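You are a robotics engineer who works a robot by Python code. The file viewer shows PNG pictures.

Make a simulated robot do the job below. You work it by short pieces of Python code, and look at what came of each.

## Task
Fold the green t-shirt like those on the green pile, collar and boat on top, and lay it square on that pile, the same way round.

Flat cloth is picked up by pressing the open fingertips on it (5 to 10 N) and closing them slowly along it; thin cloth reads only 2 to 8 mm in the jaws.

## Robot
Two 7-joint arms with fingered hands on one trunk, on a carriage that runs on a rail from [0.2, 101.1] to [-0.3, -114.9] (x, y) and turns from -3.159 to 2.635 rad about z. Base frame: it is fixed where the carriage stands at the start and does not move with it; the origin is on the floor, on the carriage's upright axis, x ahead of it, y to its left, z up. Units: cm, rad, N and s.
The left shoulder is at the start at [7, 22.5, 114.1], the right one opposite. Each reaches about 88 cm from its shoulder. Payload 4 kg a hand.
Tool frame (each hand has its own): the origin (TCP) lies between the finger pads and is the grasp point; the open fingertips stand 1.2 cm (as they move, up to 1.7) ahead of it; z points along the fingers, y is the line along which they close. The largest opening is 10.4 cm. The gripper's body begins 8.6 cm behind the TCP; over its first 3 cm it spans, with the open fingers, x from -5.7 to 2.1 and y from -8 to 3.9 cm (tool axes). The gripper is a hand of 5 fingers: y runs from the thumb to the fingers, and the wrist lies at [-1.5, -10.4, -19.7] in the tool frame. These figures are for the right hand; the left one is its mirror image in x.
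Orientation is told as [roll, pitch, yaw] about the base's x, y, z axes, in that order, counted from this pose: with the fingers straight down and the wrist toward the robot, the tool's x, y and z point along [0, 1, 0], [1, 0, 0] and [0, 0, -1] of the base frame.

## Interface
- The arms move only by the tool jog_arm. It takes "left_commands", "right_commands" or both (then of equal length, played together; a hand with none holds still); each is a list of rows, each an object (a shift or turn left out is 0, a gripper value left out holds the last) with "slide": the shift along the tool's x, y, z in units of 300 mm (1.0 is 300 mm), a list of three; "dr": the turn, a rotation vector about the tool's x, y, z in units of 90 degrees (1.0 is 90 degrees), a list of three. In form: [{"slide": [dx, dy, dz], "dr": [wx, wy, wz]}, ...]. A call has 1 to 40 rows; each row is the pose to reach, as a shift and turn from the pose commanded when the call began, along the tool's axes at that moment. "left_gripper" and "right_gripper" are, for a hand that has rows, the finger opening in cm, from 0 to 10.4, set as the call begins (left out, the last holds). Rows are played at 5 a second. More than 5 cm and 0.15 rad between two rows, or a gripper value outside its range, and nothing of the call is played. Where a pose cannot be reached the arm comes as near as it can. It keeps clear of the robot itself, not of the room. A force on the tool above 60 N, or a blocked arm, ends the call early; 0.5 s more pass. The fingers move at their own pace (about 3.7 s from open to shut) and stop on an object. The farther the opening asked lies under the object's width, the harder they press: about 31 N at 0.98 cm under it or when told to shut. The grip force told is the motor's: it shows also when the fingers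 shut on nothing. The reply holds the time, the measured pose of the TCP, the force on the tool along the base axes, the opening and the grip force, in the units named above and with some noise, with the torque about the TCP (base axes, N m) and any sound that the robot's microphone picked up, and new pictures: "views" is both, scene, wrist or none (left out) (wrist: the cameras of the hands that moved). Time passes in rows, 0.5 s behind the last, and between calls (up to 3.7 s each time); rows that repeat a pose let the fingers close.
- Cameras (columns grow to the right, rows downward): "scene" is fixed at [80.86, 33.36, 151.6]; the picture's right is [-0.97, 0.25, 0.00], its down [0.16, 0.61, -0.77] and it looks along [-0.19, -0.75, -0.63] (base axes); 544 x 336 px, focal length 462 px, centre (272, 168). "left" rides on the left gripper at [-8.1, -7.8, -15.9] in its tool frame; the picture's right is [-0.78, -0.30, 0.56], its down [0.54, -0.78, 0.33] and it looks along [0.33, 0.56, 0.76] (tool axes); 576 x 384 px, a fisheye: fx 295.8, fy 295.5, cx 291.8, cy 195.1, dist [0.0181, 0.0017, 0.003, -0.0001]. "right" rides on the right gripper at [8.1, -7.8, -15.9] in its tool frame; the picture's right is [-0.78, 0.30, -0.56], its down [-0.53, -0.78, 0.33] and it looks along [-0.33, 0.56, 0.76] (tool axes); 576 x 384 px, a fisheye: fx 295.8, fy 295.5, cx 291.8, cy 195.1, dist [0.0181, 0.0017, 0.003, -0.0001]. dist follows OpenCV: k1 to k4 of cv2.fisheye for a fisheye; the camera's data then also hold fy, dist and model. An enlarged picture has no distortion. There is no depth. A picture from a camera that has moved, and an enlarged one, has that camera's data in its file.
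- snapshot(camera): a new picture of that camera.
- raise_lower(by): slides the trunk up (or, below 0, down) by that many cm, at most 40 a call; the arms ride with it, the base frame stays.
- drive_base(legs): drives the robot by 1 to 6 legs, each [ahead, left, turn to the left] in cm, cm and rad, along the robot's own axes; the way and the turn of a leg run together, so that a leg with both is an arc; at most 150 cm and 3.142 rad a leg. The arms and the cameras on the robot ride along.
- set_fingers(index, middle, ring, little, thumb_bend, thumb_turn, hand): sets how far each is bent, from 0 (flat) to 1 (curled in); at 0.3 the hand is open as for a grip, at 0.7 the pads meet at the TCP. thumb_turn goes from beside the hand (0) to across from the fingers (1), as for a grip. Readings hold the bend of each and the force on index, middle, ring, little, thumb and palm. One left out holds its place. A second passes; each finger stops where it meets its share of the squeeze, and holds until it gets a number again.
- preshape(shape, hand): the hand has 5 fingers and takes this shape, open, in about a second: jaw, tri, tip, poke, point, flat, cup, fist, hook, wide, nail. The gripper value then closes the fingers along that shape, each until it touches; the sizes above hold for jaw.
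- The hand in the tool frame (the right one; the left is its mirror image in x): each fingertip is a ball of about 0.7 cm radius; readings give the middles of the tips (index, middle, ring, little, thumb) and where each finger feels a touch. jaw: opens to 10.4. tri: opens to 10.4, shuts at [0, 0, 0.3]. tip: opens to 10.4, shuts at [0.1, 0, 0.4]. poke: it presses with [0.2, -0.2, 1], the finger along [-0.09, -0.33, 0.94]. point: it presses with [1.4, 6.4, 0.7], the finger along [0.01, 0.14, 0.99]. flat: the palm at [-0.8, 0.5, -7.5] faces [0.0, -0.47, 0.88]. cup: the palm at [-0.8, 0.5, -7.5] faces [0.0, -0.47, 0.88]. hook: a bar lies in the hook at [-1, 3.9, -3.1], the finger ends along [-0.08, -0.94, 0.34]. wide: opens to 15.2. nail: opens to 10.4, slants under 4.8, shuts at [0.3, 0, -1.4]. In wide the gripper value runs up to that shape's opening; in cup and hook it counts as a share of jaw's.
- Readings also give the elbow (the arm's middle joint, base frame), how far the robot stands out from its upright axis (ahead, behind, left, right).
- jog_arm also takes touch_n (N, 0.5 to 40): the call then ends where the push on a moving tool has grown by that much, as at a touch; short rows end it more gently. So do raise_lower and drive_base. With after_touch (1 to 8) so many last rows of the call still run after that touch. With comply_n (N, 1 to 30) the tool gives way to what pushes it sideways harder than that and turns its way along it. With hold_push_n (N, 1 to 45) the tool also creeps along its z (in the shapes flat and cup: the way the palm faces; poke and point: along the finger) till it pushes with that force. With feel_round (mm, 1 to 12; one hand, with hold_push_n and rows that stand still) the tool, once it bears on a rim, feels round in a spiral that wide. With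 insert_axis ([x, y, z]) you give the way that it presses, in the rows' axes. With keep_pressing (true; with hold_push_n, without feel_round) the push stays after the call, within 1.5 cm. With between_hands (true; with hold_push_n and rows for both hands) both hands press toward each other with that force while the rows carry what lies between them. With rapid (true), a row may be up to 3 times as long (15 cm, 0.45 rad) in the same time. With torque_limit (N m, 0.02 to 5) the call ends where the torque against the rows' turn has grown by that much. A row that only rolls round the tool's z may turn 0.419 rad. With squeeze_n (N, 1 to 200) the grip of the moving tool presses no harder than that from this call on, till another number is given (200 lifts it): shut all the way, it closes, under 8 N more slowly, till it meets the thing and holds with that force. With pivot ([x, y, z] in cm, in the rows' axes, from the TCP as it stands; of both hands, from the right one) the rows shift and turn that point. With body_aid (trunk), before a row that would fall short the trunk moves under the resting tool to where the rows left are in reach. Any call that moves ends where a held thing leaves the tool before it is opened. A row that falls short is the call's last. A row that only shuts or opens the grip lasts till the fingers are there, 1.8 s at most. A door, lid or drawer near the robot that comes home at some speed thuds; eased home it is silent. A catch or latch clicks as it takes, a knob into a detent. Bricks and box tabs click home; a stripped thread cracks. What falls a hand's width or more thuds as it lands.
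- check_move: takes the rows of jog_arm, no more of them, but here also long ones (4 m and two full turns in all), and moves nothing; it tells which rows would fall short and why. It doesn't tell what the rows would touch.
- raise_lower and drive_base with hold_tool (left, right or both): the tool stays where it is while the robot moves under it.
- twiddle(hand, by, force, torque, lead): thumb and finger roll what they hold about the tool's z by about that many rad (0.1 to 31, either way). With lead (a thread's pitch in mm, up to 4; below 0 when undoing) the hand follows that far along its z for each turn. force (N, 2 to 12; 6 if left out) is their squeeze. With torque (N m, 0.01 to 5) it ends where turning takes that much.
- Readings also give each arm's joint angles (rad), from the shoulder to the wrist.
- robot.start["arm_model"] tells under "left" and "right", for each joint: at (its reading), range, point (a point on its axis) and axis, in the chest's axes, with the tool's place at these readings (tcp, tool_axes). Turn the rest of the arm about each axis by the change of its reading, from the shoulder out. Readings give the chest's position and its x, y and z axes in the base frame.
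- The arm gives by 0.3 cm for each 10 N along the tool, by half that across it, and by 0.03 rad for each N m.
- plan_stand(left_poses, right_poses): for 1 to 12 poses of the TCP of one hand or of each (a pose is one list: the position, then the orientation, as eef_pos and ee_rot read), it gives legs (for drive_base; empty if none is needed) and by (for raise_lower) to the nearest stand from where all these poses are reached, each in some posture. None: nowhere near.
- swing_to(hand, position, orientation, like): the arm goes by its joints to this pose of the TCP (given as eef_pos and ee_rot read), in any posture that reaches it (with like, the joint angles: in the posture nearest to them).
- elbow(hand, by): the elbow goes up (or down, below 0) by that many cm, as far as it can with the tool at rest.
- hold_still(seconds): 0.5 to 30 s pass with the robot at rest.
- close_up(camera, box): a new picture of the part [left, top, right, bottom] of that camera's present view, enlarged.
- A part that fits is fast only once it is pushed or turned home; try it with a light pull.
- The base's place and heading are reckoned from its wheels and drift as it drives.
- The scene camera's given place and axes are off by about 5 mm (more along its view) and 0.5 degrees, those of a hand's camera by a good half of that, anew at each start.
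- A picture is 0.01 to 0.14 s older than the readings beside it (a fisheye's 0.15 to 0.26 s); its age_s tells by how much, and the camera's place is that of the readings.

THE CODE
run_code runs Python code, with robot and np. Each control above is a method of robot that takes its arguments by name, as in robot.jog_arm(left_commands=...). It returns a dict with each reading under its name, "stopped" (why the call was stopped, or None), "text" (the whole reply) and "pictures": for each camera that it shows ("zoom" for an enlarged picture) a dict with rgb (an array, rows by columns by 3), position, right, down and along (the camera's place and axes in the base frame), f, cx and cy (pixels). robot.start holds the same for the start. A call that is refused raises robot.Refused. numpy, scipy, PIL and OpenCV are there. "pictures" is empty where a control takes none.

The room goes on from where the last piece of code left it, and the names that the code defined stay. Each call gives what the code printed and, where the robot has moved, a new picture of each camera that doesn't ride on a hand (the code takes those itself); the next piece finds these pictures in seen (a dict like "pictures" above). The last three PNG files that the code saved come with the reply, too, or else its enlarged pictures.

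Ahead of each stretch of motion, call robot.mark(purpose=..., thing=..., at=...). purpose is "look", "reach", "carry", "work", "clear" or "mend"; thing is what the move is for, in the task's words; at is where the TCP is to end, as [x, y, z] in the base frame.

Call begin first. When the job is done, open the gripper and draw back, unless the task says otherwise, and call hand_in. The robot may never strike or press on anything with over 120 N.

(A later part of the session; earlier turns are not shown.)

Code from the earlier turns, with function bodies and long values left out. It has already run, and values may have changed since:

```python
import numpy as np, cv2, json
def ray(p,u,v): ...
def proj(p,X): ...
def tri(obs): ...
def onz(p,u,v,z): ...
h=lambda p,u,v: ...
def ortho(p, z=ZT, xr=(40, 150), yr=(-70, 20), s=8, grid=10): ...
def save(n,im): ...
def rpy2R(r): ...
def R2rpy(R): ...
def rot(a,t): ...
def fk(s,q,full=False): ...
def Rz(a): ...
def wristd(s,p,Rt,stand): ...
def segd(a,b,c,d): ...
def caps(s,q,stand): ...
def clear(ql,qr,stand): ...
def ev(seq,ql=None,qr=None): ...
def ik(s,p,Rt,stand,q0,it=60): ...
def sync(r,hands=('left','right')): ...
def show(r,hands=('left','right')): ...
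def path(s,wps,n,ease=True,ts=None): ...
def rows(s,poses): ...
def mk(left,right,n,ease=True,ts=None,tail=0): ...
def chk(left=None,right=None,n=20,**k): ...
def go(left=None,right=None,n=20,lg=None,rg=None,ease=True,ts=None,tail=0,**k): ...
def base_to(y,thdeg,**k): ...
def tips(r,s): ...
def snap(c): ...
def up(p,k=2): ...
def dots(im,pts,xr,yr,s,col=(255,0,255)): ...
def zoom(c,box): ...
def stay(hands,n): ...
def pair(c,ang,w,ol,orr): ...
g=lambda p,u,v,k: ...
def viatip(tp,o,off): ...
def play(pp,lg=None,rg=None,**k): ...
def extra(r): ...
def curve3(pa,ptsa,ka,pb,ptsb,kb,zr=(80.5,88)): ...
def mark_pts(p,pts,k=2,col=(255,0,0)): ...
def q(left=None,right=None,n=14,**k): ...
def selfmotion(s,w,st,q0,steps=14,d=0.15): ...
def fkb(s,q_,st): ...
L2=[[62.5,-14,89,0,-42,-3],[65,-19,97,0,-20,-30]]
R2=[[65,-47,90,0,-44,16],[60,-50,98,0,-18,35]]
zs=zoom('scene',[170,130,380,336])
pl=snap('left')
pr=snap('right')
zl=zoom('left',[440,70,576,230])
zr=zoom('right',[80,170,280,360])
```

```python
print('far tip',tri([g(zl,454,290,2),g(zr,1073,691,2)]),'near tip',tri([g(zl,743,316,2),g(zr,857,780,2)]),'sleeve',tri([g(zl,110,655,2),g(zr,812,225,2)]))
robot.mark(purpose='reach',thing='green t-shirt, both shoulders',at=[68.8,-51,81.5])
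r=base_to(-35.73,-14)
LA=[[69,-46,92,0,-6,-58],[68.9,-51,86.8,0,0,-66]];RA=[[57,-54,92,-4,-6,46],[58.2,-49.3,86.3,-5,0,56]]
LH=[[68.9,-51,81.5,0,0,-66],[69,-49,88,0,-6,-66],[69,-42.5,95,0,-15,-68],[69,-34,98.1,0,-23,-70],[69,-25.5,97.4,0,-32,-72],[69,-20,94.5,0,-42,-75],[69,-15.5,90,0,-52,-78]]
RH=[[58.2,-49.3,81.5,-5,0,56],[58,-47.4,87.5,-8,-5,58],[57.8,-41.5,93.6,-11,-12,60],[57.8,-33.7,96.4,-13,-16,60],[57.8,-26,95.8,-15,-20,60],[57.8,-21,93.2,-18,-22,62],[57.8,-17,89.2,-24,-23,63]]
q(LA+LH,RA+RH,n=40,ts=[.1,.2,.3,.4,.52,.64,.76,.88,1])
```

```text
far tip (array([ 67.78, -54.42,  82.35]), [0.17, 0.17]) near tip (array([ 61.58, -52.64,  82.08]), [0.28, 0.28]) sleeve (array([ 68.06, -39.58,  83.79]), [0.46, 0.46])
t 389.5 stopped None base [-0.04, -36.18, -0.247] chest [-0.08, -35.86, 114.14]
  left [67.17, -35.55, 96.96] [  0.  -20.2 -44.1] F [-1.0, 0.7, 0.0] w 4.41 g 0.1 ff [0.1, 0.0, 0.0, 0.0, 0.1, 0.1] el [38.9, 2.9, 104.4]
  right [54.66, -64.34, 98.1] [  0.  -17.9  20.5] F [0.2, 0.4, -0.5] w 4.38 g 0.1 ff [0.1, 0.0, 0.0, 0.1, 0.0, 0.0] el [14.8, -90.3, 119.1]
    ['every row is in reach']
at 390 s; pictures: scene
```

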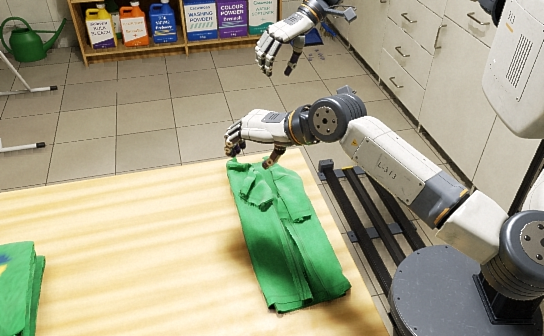

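```python
r=go(left=LA,right=RA,n=13)
TL=tips(r,'left');TR=tips(r,'right');print(TL.round(1),TR.round(1))
zl=zoom('left',[240,130,520,384]);zr=zoom('right',[130,150,400,384])
pts=[[t[0],t[1],81.8] for t in TL[[0,1,2,4]]]+[[t[0],t[1],81.8] for t in TR[[0,1,2,4]]]
save('a.png',mark_pts(zl,pts));save('b.png',mark_pts(zr,pts))
```

```text
t 392.6 stopped None base [-0.04, -36.18, -0.249] chest [-0.1, -35.94, 114.13]
  left [68.9, -51.09, 86.82] [ -0.1   0.1 -66.1] F [-1.2, 0.3, 0.1] w 4.41 g 0.1 ff [0.0, 0.0, 0.0, 0.1, 0.1, 0.0] el [44.8, -17.0, 104.3]
  right [58.21, -49.34, 86.32] [-4.9 -0.2 55.8] F [0.2, 0.2, -0.5] w 4.38 g 0.1 ff [0.1, 0.0, 0.0, 0.0, 0.0, 0.0] el [29.4, -78.4, 115.6]
  >> left joints allow a turn about the tool's z of: [0.524, -1.222]
  >> right joints allow a turn about the tool's z of: [0.0, -1.571]
[[ 69.6 -53.9  86.5]
 [ 71.1 -53.3  86.4]
 [ 72.6 -52.7  86.7]
 [ 74.1 -52.2  88. ]
 [ 67.6 -48.3  86.4]] [[ 59.4 -46.7  85.9]
 [ 60.7 -47.5  86.1]
 [ 62.2 -48.6  86.5]
 [ 63.3 -49.1  88. ]
 [ 56.5 -51.8  86. ]]
at 393 s; pictures: scene, a.png, b.png
```

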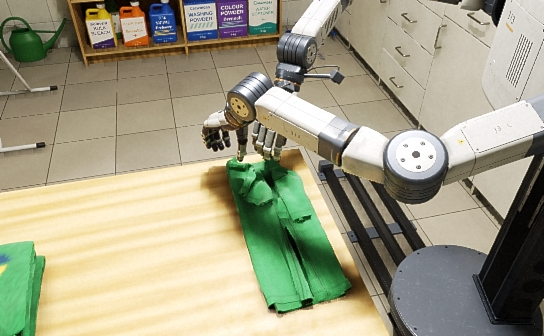

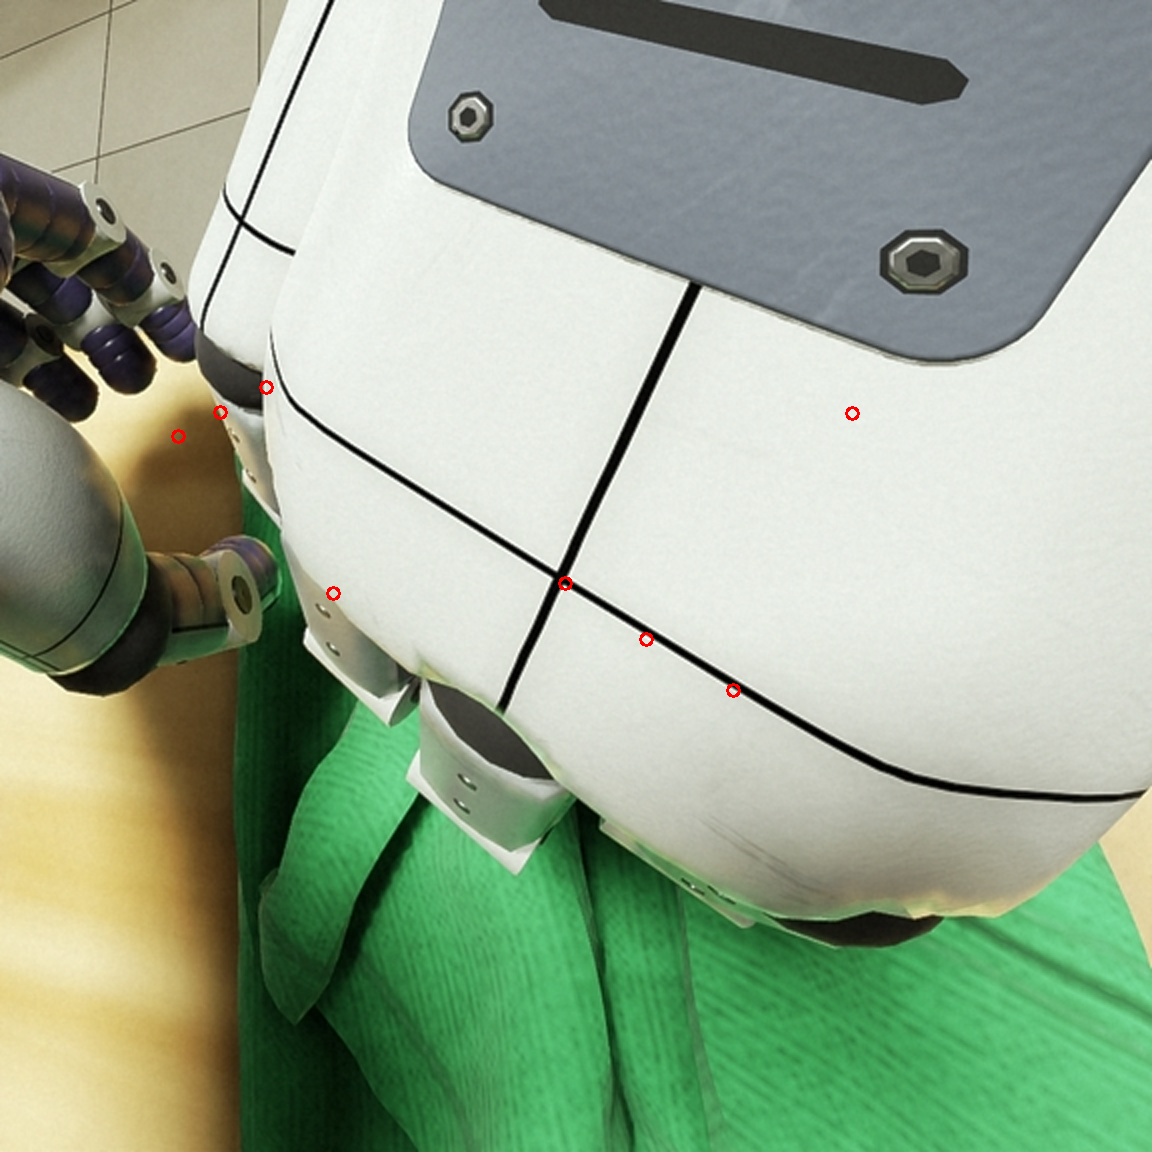

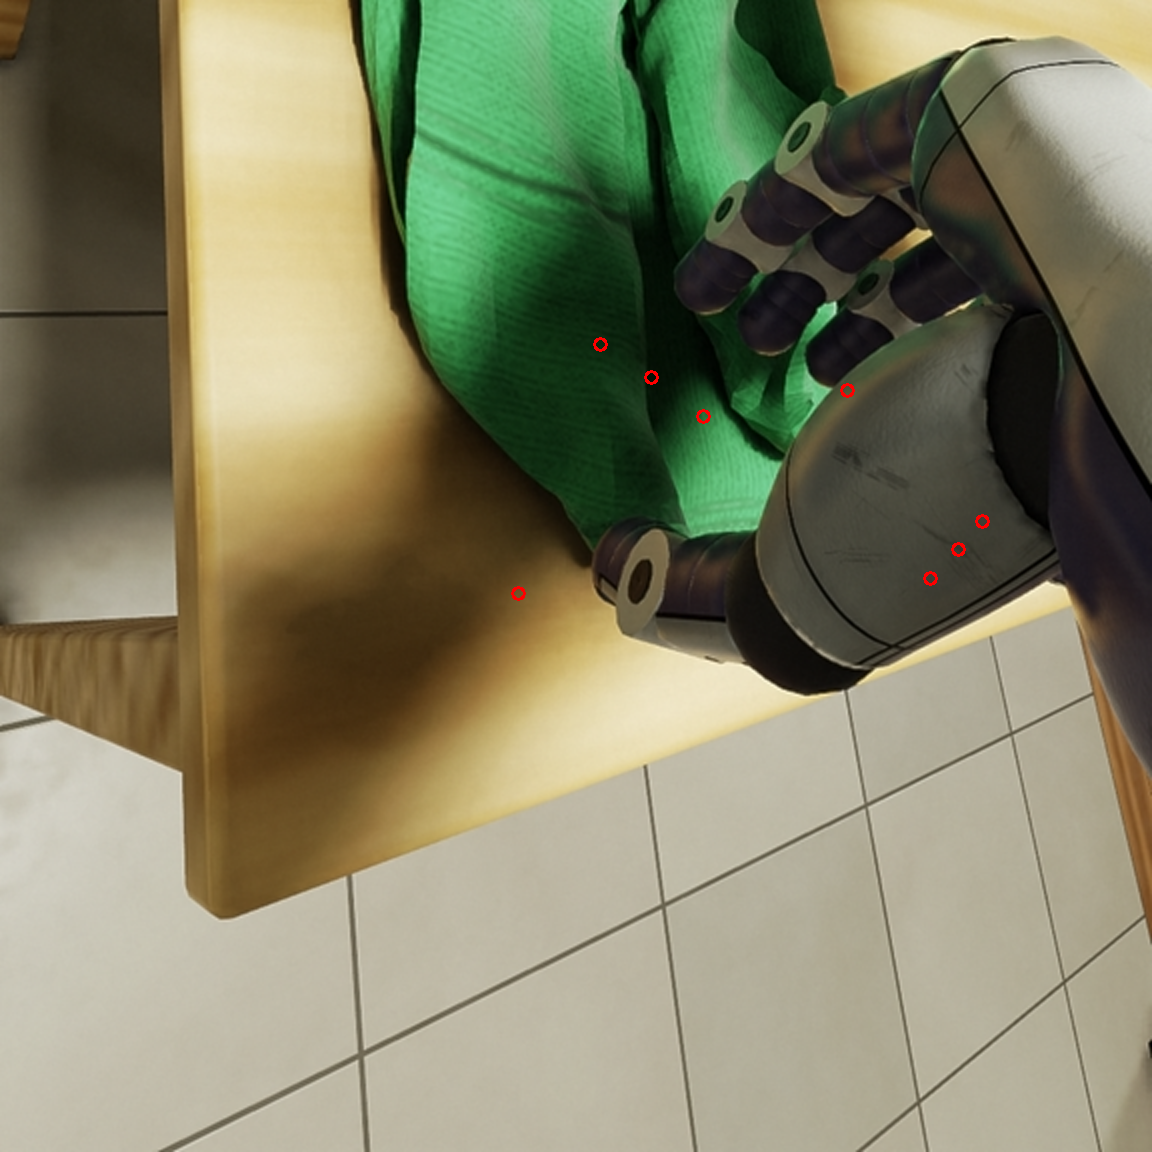

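```python
r=go(left=[[68.9,-50.9,81.9,0,0,-66]],right=[[58.3,-49.0,81.8,-5,0,56]],n=7)
r=play(stay(['left','right'],4),hold_push_n=6)
r=play(stay(['left','right'],10),lg=0,rg=0,hold_push_n=6)
robot.mark(purpose='work',thing='green t-shirt, fold the collar end over',at=LH[-1][:3])
if r['left_grasp_force']>20 and r['right_grasp_force']>20 and q(LH[1:2],RH[1:2],n=7):
    r=go(left=LH[1:2],right=RH[1:2],n=7)
zs=zoom('scene',[170,130,380,336]);pl=snap('left');pr=snap('right')
save('a.png',up(zs,2));save('b.png',up(pl,2));save('c.png',up(pr,2))
```

```text
t 394.6 stopped None base [-0.04, -36.18, -0.249] chest [-0.11, -35.94, 114.22]
  left [68.9, -50.97, 81.95] [ -0.1   0.1 -66. ] F [-0.6, -0.3, 0.4] w 4.41 g 0.2 ff [0.1, 0.2, 0.0, 0.0, 0.1, 0.1] el [44.0, -17.5, 102.1]
  right [58.27, -49.08, 81.77] [-4.9 -0.2 55.8] F [0.1, 0.4, -0.3] w 4.38 g 0.0 ff [0.0, 0.0, 0.1, 0.0, 0.0, 0.0] el [29.9, -77.6, 113.2]
  >> left joints allow a turn about the tool's z of: [0.524, -1.222]
  >> right joints allow a turn about the tool's z of: [0.0, -1.396]
t 395.8 stopped None base [-0.04, -36.18, -0.249] chest [-0.24, -35.92, 114.23]
  left [68.83, -50.98, 81.49] [  0.    0.1 -66. ] F [0.2, -0.5, 5.3] w 4.41 g 0.1 ff [0.1, 0.0, 0.1, 0.1, 0.1, 0.0] el [43.9, -17.7, 101.9]
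  right [58.35, -49.01, 81.4] [-5.  -0.7 55.8] F [-0.7, 0.6, 5.1] w 4.41 g 0.1 ff [0.1, 0.0, 0.0, 0.1, 0.0, 0.1] el [30.0, -77.5, 112.8]
  >> left_mean force: [-0.24, -0.42, 2.64]
  >> right_mean force: [0.04, 0.44, 2.73]
  >> left joints allow a turn about the tool's z of: [0.524, -1.222]
  >> right joints allow a turn about the tool's z of: [0.0, -1.396]
t 400.9 stopped None base [-0.04, -36.18, -0.249] chest [-0.25, -35.88, 114.22]
  left [68.83, -50.95, 81.47] [  0.    0.1 -66. ] F [-1.6, 1.5, 5.0] w 0.0 g 31.3 ff [0.1, 0.0, 0.1, 0.0, 0.0, 0.1] el [43.9, -17.7, 101.8]
  right [58.39, -48.97, 81.4] [-5.2 -0.7 55.7] F [0.8, 1.0, 6.8] w 0.21 g 30.6 ff [0.0, 0.0, 0.1, 0.0, 0.0, 0.1] el [30.0, -77.5, 112.8]
  >> left_mean force: [-1.64, 1.5, 6.24]
  >> right_mean force: [1.02, 1.11, 6.32]
  >> left joints allow a turn about the tool's z of: [0.524, -1.222]
  >> right joints allow a turn about the tool's z of: [0.0, -1.396]
    ['every row is in reach']
t 402.9 stopped None base [-0.04, -36.18, -0.249] chest [-0.1, -35.93, 114.35]
  left [69.1, -48.99, 87.69] [  0.1  -6.1 -66. ] F [-1.2, 0.0, 0.0] w 0.0 g 31.0 ff [0.0, 0.1, 0.1, 0.1, 0.0, 0.0] el [44.2, -13.2, 102.7]
  right [58.06, -47.48, 87.07] [-8.  -4.4 58.2] F [0.8, 0.2, -0.8] w 0.17 g 30.9 ff [0.1, 0.0, 0.1, 0.0, 0.0, 0.0] el [29.2, -78.6, 115.9]
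  >> left joints allow a turn about the tool's z of: [0.698, -2.443]
  >> right joints allow a turn about the tool's z of: [0.0, -2.094]
at 403 s; pictures: scene, a.png, b.png, c.png
```

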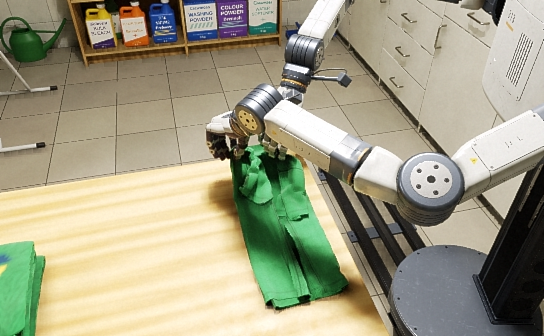

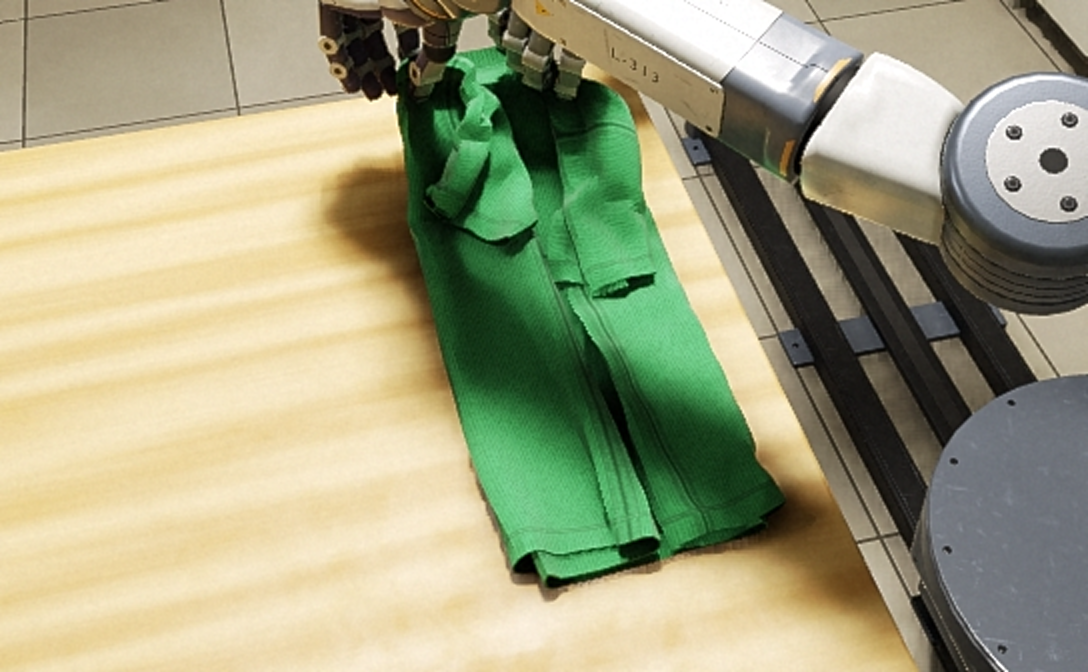

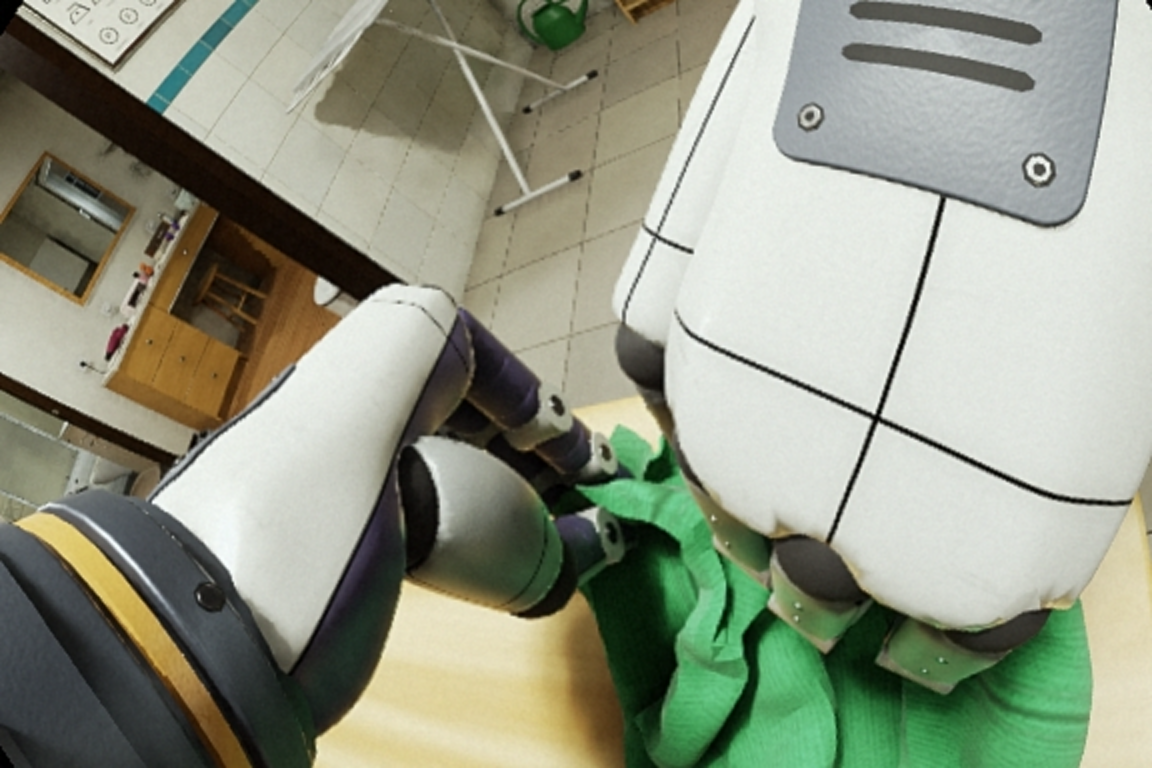

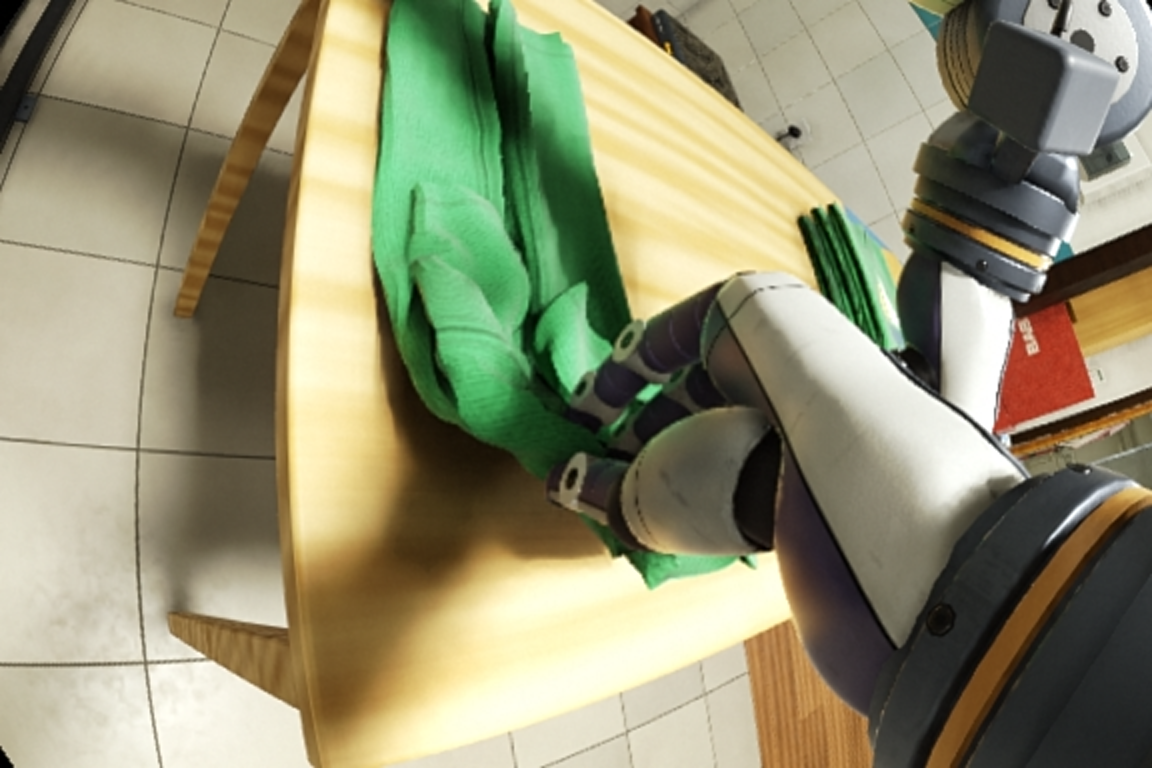

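```python
print('hem',onz(*g(zs,548,585,2),80.8),onz(*g(zs,665,556,2),80.8),onz(*g(zs,783,510,2),80.8))
L5=[[69,-43,94.3,0,-15,-68],[69,-34.5,97.3,0,-23,-70],[69,-26,96.7,0,-32,-72]]
R5=[[57.9,-42,93.2,-11,-12,60],[57.9,-34.2,96.0,-13,-16,60],[57.9,-26.5,95.4,-15,-20,60]]
if q(L5,R5,n=18):
    r=go(left=L5,right=R5,n=18)
    pl=snap('left');pr=snap('right');zs=zoom('scene',[190,110,370,330])
    save('a.png',up(pl,2));save('b.png',up(pr,2));save('c.png',up(zs,2))
```

```text
hem [ 68.6  -12.09  80.8 ] [ 61.91 -12.28  80.8 ] [ 54.51 -13.53  80.8 ]
    ['every row is in reach']
t 407.0 stopped None base [-0.04, -36.18, -0.249] chest [-0.08, -35.94, 114.18]
  left [68.94, -26.05, 96.59] [  0.  -31.8 -71.7] F [-2.2, 0.4, 0.0] w 0.0 g 31.0 ff [0.0, 0.0, 0.0, 0.0, 0.1, 0.1] el [35.59, 5.1, 100.8]
  right [57.87, -26.54, 95.35] [-14.9 -20.1  59.9] F [0.4, 0.6, -0.9] w 0.17 g 30.9 ff [0.0, 0.0, 0.1, 0.0, 0.0, 0.0] el [34.0, -68.0, 115.5]
  >> left joints allow a turn about the tool's z of: [2.094, -3.665]
  >> right joints allow a turn about the tool's z of: [1.745, -0.175]
at 408 s; pictures: scene, a.png, b.png, c.png
```

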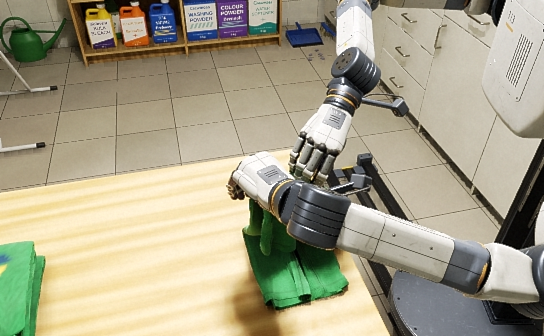

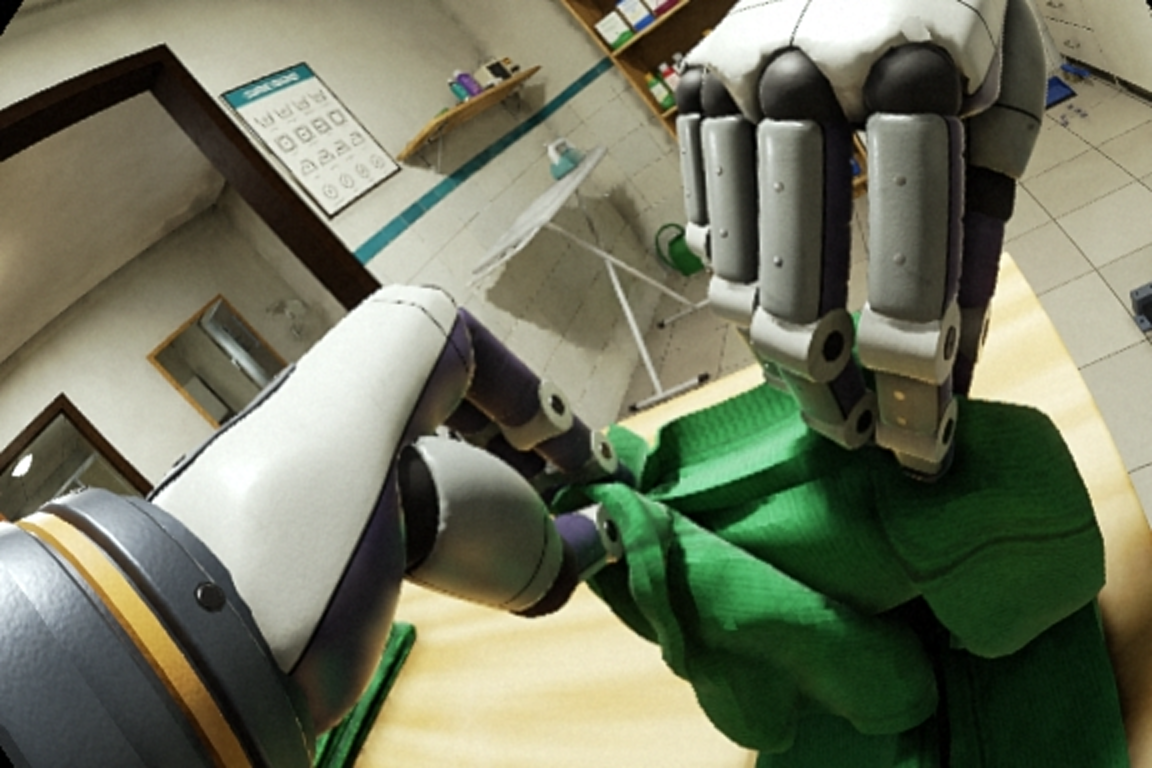

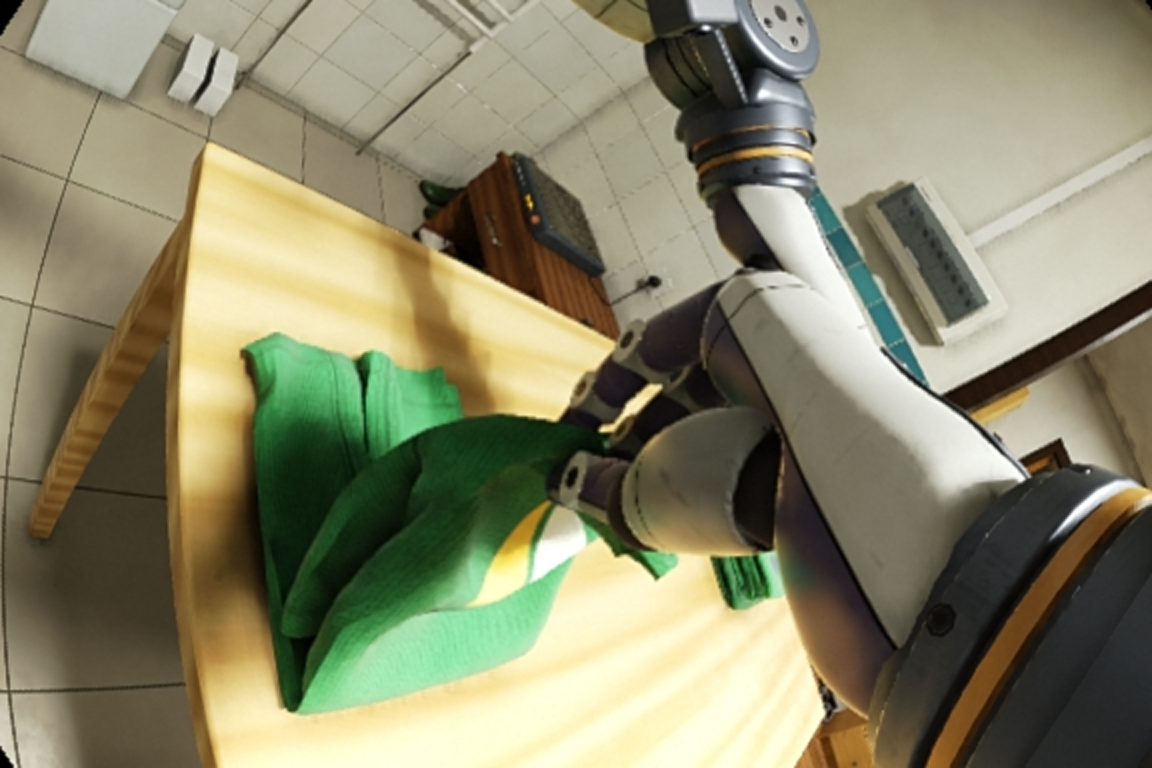

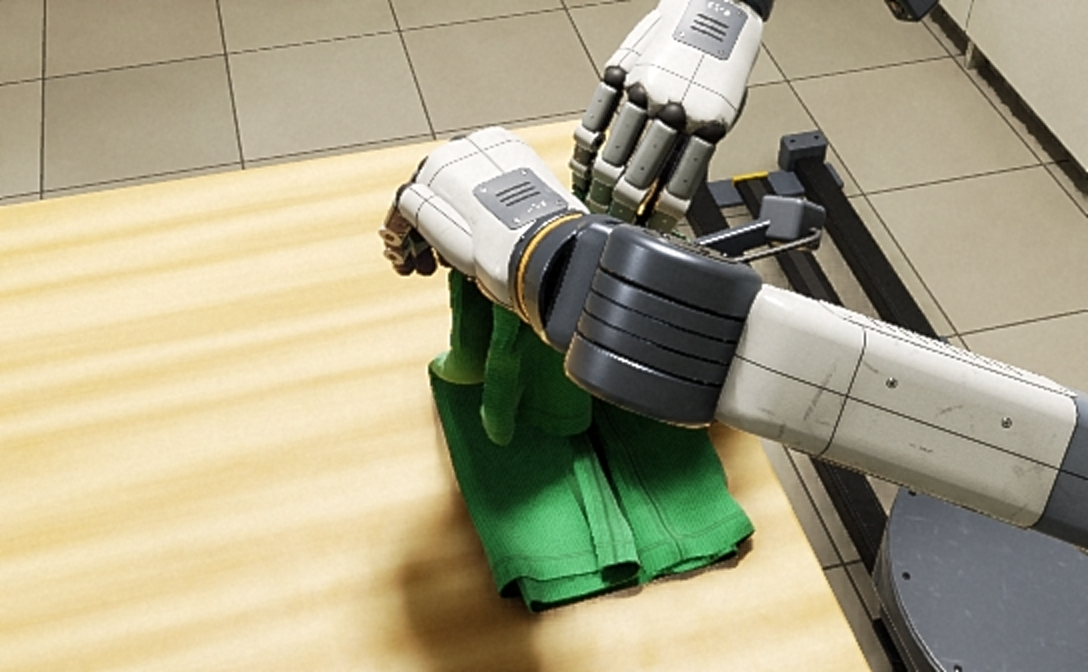

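```python
print('fold near corner',onz(*g(pr,297,712,2),81.0),' hem near',onz(*g(pr,245,350,2),81.0))
for uv in [(380,700),(460,678),(528,652)]: print(onz(*g(pr,*uv,2),81.5),onz(*g(pr,*uv,2),83))
print(tri([g(pr,528,652,2),g(zs,430,366,2)]), 'hem',onz(*g(zs,535,610,2),80.8),onz(*g(zs,752,532,2),80.8))
zr=zoom('right',[110,180,350,384]);save('a.png',up(zr,2))
```

```text
fold near corner [ 54.55 -31.4   81.  ]  hem near [ 54.04 -13.77  81.  ]
[ 58.73 -31.56  81.5 ] [ 57.64 -31.52  83.  ]
[ 64.15 -31.39  81.5 ] [ 62.72 -31.36  83.  ]
[ 70.22 -30.92  81.5 ] [ 68.4  -30.91  83.  ]
(array([ 70.56, -31.13,  81.52]), [0.31, 0.31]) hem [ 68.48 -11.98  80.8 ] [ 54.36 -14.    80.8 ]
at 408 s; pictures: a.png
```

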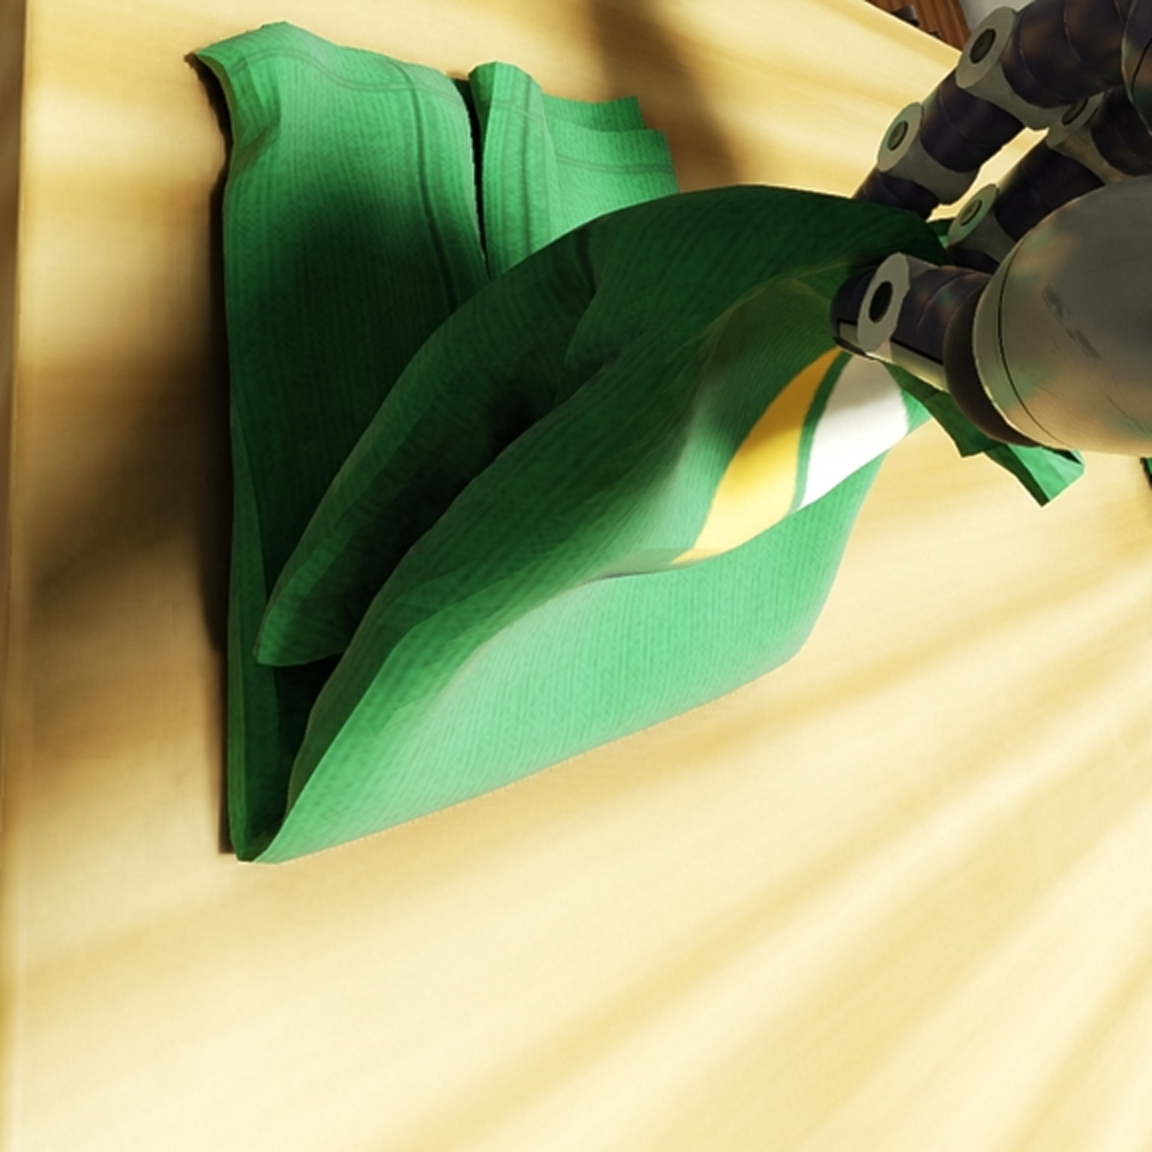

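```python
L6=[[69,-20.7,93.8,0,-42,-75],[69,-16.3,89.6,0,-52,-78]]
R6=[[57.9,-21.5,92.8,-18,-22,62],[57.8,-17.3,89.0,-24,-23,63]]
if q(L6,R6,n=9):
    r=go(left=L6,right=R6,n=9)
    robot.mark(purpose='clear',thing='green t-shirt',at=[70,-8,96])
    r=play(stay(['left','right'],4),lg=2.6,rg=2.6)
    L7=[[70,-8,97,0,-42,-74]];R7=[[56,-17,97,-20,-23,60]]
    if q(L7,R7,n=8):
        r=go(left=L7,right=R7,n=8)
    zl=zoom('left',[350,164,576,384]); zr=zoom('right',[110,230,310,384]);zs=zoom('scene',[210,190,370,336])
    save('a.png',up(zl,2));save('b.png',up(zr,2));save('c.png',up(zs,2))
```

```text
['every row is in reach']
t 410.5 stopped None base [-0.04, -36.18, -0.249] chest [-0.09, -35.94, 114.1]
  left [68.94, -16.32, 89.59] [ -0.2 -52.2 -77.8] F [-2.5, 0.9, 0.8] w 0.0 g 31.3 ff [0.0, 0.0, 0.1, 0.2, 0.0, 0.1] el [34.0, 3.0, 95.9]
  right [57.77, -17.33, 89.05] [-23.7 -22.9  62.9] F [0.9, 0.2, -1.0] w 0.17 g 31.2 ff [0.0, 0.0, 0.1, 0.0, 0.1, 0.0] el [33.6, -59.6, 104.0]
  >> left joints allow a turn about the tool's z of: [0.698, -1.222]
  >> right joints allow a turn about the tool's z of: [0.524, -0.349]
t 412.2 stopped None base [-0.04, -36.18, -0.249] chest [-0.1, -35.94, 114.1]
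  left [68.92, -16.3, 89.57] [ -0.2 -52.1 -77.9] F [-1.7, 1.2, 0.7] w 2.52 g 0.1 ff [0.0, 0.0, 0.1, 0.0, 0.1, 0.1] el [33.9, 3.0, 95.9]
  right [57.72, -17.32, 89.04] [-23.6 -22.9  62.9] F [0.0, 0.1, -1.0] w 2.73 g 0.0 ff [0.0, 0.0, 0.0, 0.0, 0.0, 0.0] el [33.6, -59.6, 104.0]
  >> left_mean force: [-2.02, 0.99, 0.7]
  >> right_mean force: [0.34, 0.1, -0.94]
  >> left joints allow a turn about the tool's z of: [0.698, -1.222]
  >> right joints allow a turn about the tool's z of: [0.524, -0.349]
    ['every row is in reach']
t 414.3 stopped None base [-0.04, -36.18, -0.249] chest [-0.1, -35.94, 114.17]
  left [69.95, -7.99, 96.99] [  0.1 -42.2 -73.9] F [-1.7, 1.0, 0.2] w 2.52 g 0.1 ff [0.0, 0.0, 0.1, 0.0, 0.0, 0.0] el [34.1, 7.2, 101.8]
  right [55.97, -17.04, 97.05] [-20.  -23.1  60. ] F [0.3, 0.4, -1.0] w 2.73 g 0.2 ff [0.0, 0.0, 0.1, 0.0, 0.0, 0.1] el [34.6, -60.1, 108.2]
  >> left joints allow a turn about the tool's z of: [0.524, -1.047]
  >> right joints allow a turn about the tool's z of: [0.698, -1.222]
at 414 s; pictures: scene, a.png, b.png, c.png
```

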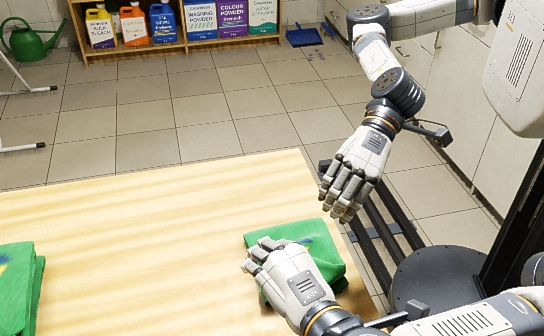

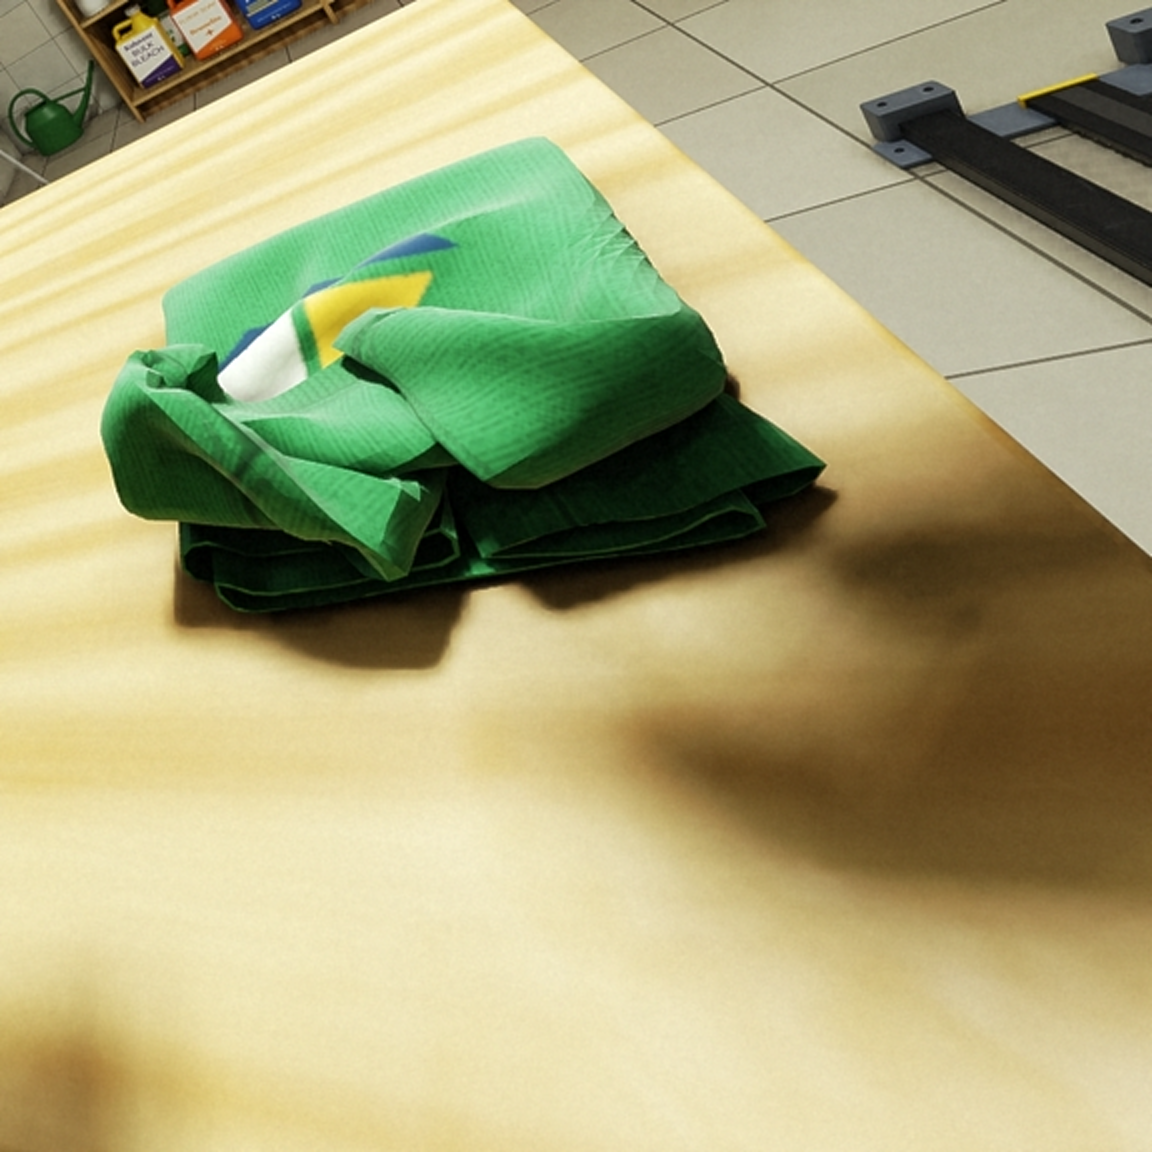

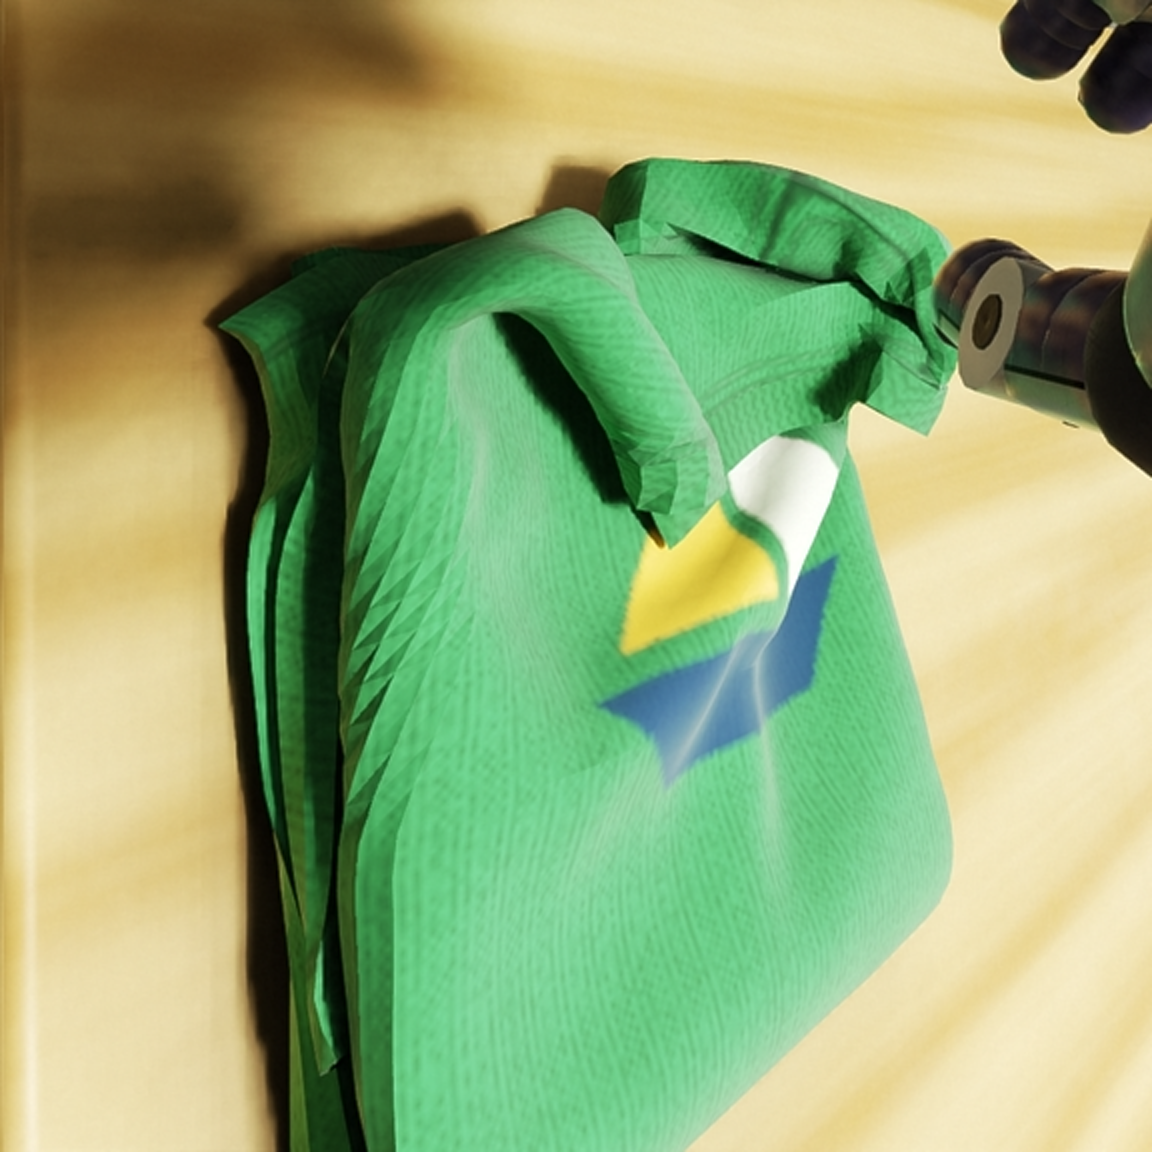

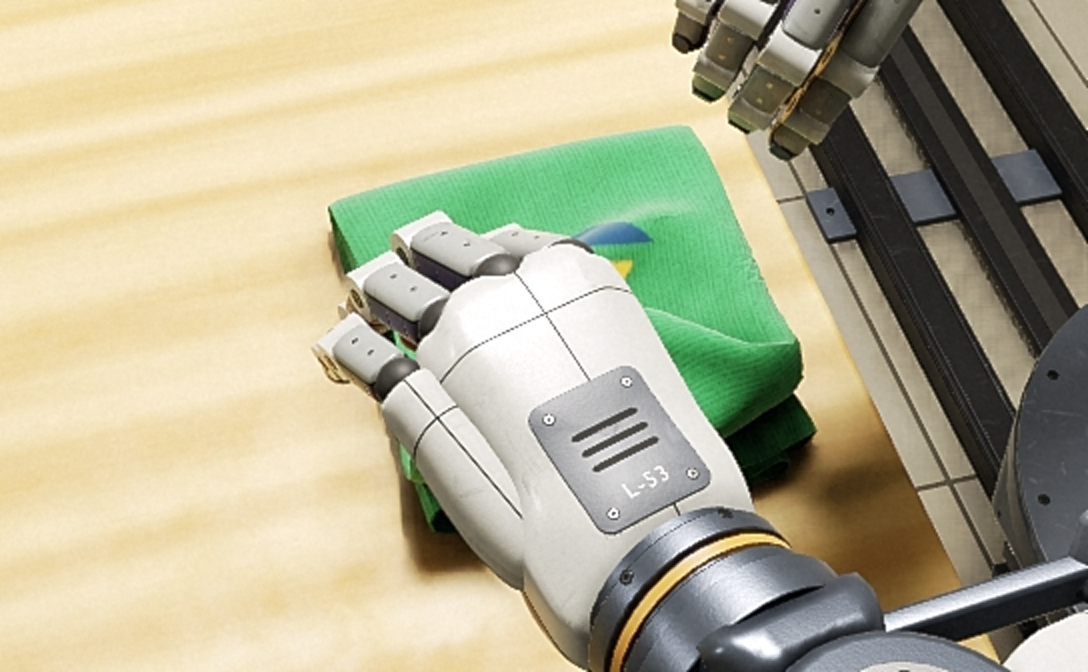

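```python
for n,a,b in [('near tip',(333,343),(668,548)),('far tip',(216,349),(928,435)),('yellow corner',(432,271),(623,654)),('hull near',(458,243),(600,706)),('mast foot',(303,300),(783,597)),('white corner',(218,378),(838,470)),('far fold corner',(165,297),(950,880)),('hem near',(826,465),(219,326)),('near sh bulge',(497,485),(575,210)),('far sleeve bulge',(395,578),(650,158))]:
    print(n,tri([g(zl,*a,2),g(zr,*b,2)]))
save('c.png',np.hstack([ortho(zl,84.5,(50,76),(-36,-6),20,5),ortho(zr,84.5,(50,76),(-36,-6),20,5)]))
```

```text
near tip (array([ 62.84, -19.99,  83.1 ]), [0.77, 0.77])
far tip (array([ 66.72, -18.86,  86.44]), [0.54, 0.54])
yellow corner (array([ 59.45, -21.52,  84.12]), [0.28, 0.28])
hull near (array([ 58.41, -22.21,  84.41]), [0.26, 0.26])
mast foot (array([ 63.54, -21.51,  84.68]), [0.21, 0.21])
white corner (array([ 67.13, -19.18,  84.17]), [0.2, 0.2])
far fold corner (array([ 70.83, -29.25,  82.02]), [0.26, 0.26])
hem near (array([ 54.08, -13.92,  81.15]), [0.31, 0.31])
near sh bulge (array([ 60.11, -12.45,  83.96]), [0.14, 0.14])
far sleeve bulge (array([ 63.2 , -10.74,  83.39]), [0.03, 0.03])
at 414 s; pictures: c.png
```

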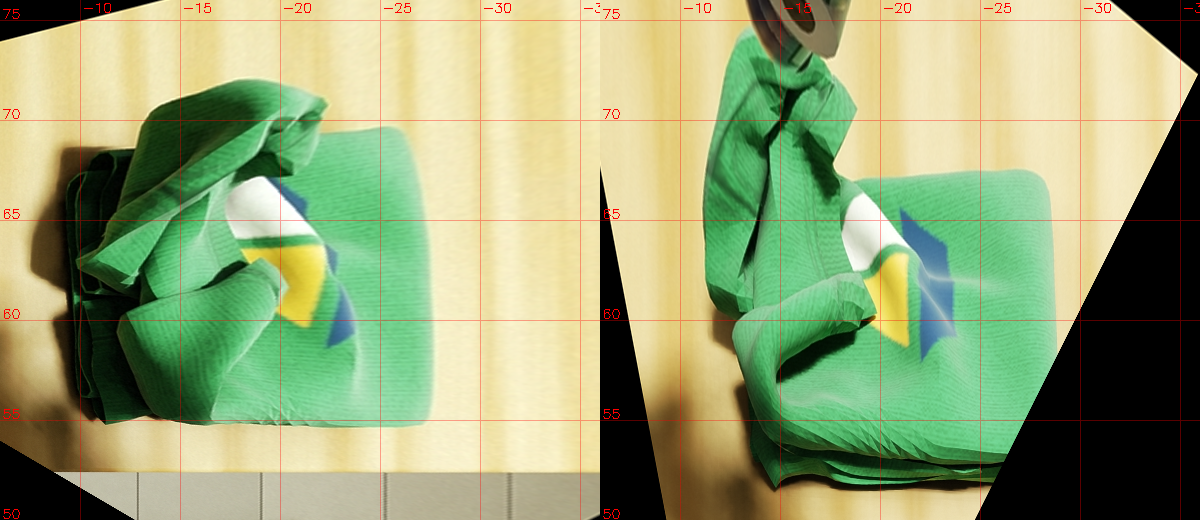

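```python
ob=[0,0,-30]
LA=[[67,-19,94,0,-14,-45],[64.2,-24,89.5]+ob,[64.2,-23.8,85.0]+ob]
RU=[[53,-32,104,-15,-26,60],[50,-46,113,-12,-29,62],[49,-52,117,-12,-30,62]]
LB=[[64.2,-19,85.0]+ob,[64.0,-13,84.9]+ob,[63.8,-7.5,84.2]+ob,[63.8,-6,89,0,-4,-32],[64,-7,95,0,-12,-40]]
if q(LA,RU,n=16) and q(LA+LB,RU+[RU[-1]]*5,n=40,ts=[1,2,3,4,5,6,7,8]):
    robot.mark(purpose='mend',thing='green t-shirt, brush the collar forward',at=LB[2][:3])
    r=go(left=LA,right=RU,n=16,lg=6)
    r=go(left=LB,n=22)
    pl=snap('left'); pr=snap('right');zs=zoom('scene',[210,190,370,336])
    zl=zoom('left',[310,20,576,300])
    save('a.png',up(zl,2));save('b.png',up(pr,2));save('c.png',up(zs,2))
```

```text
['every row is in reach']
    ['every row is in reach']
t 418.0 stopped None base [-0.04, -36.18, -0.249] chest [-0.1, -35.94, 114.21]
  left [64.17, -23.8, 84.88] [  0.1  -0.1 -30.1] F [-0.4, -0.3, 0.3] w 6.02 g 0.0 ff [0.0, 0.0, 0.1, 0.0, 0.0, 0.0] el [34.6, 6.6, 101.7]
  right [49.03, -52.05, 117.0] [-11.7 -29.8  61.9] F [-0.1, 0.9, -0.5] w 2.73 g 0.1 ff [0.1, 0.0, 0.0, 0.0, 0.1, 0.0] el [17.5, -89.2, 116.9]
  >> left joints allow a turn about the tool's z of: [3.142, -2.618]
  >> right joints allow a turn about the tool's z of: [3.665, -2.967]
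t 422.9 stopped None base [-0.04, -36.18, -0.249] chest [-0.09, -35.94, 114.22]
  left [63.96, -7.03, 94.97] [  0.1 -11.9 -39.9] F [-0.7, 0.4, -0.2] w 6.02 g 0.1 ff [0.1, 0.0, 0.1, 0.1, 0.1, 0.1] el [24.4, 15.8, 111.9]
  >> left joints allow a turn about the tool's z of: [2.618, -3.142]
at 423 s; pictures: scene, a.png, b.png, c.png
```

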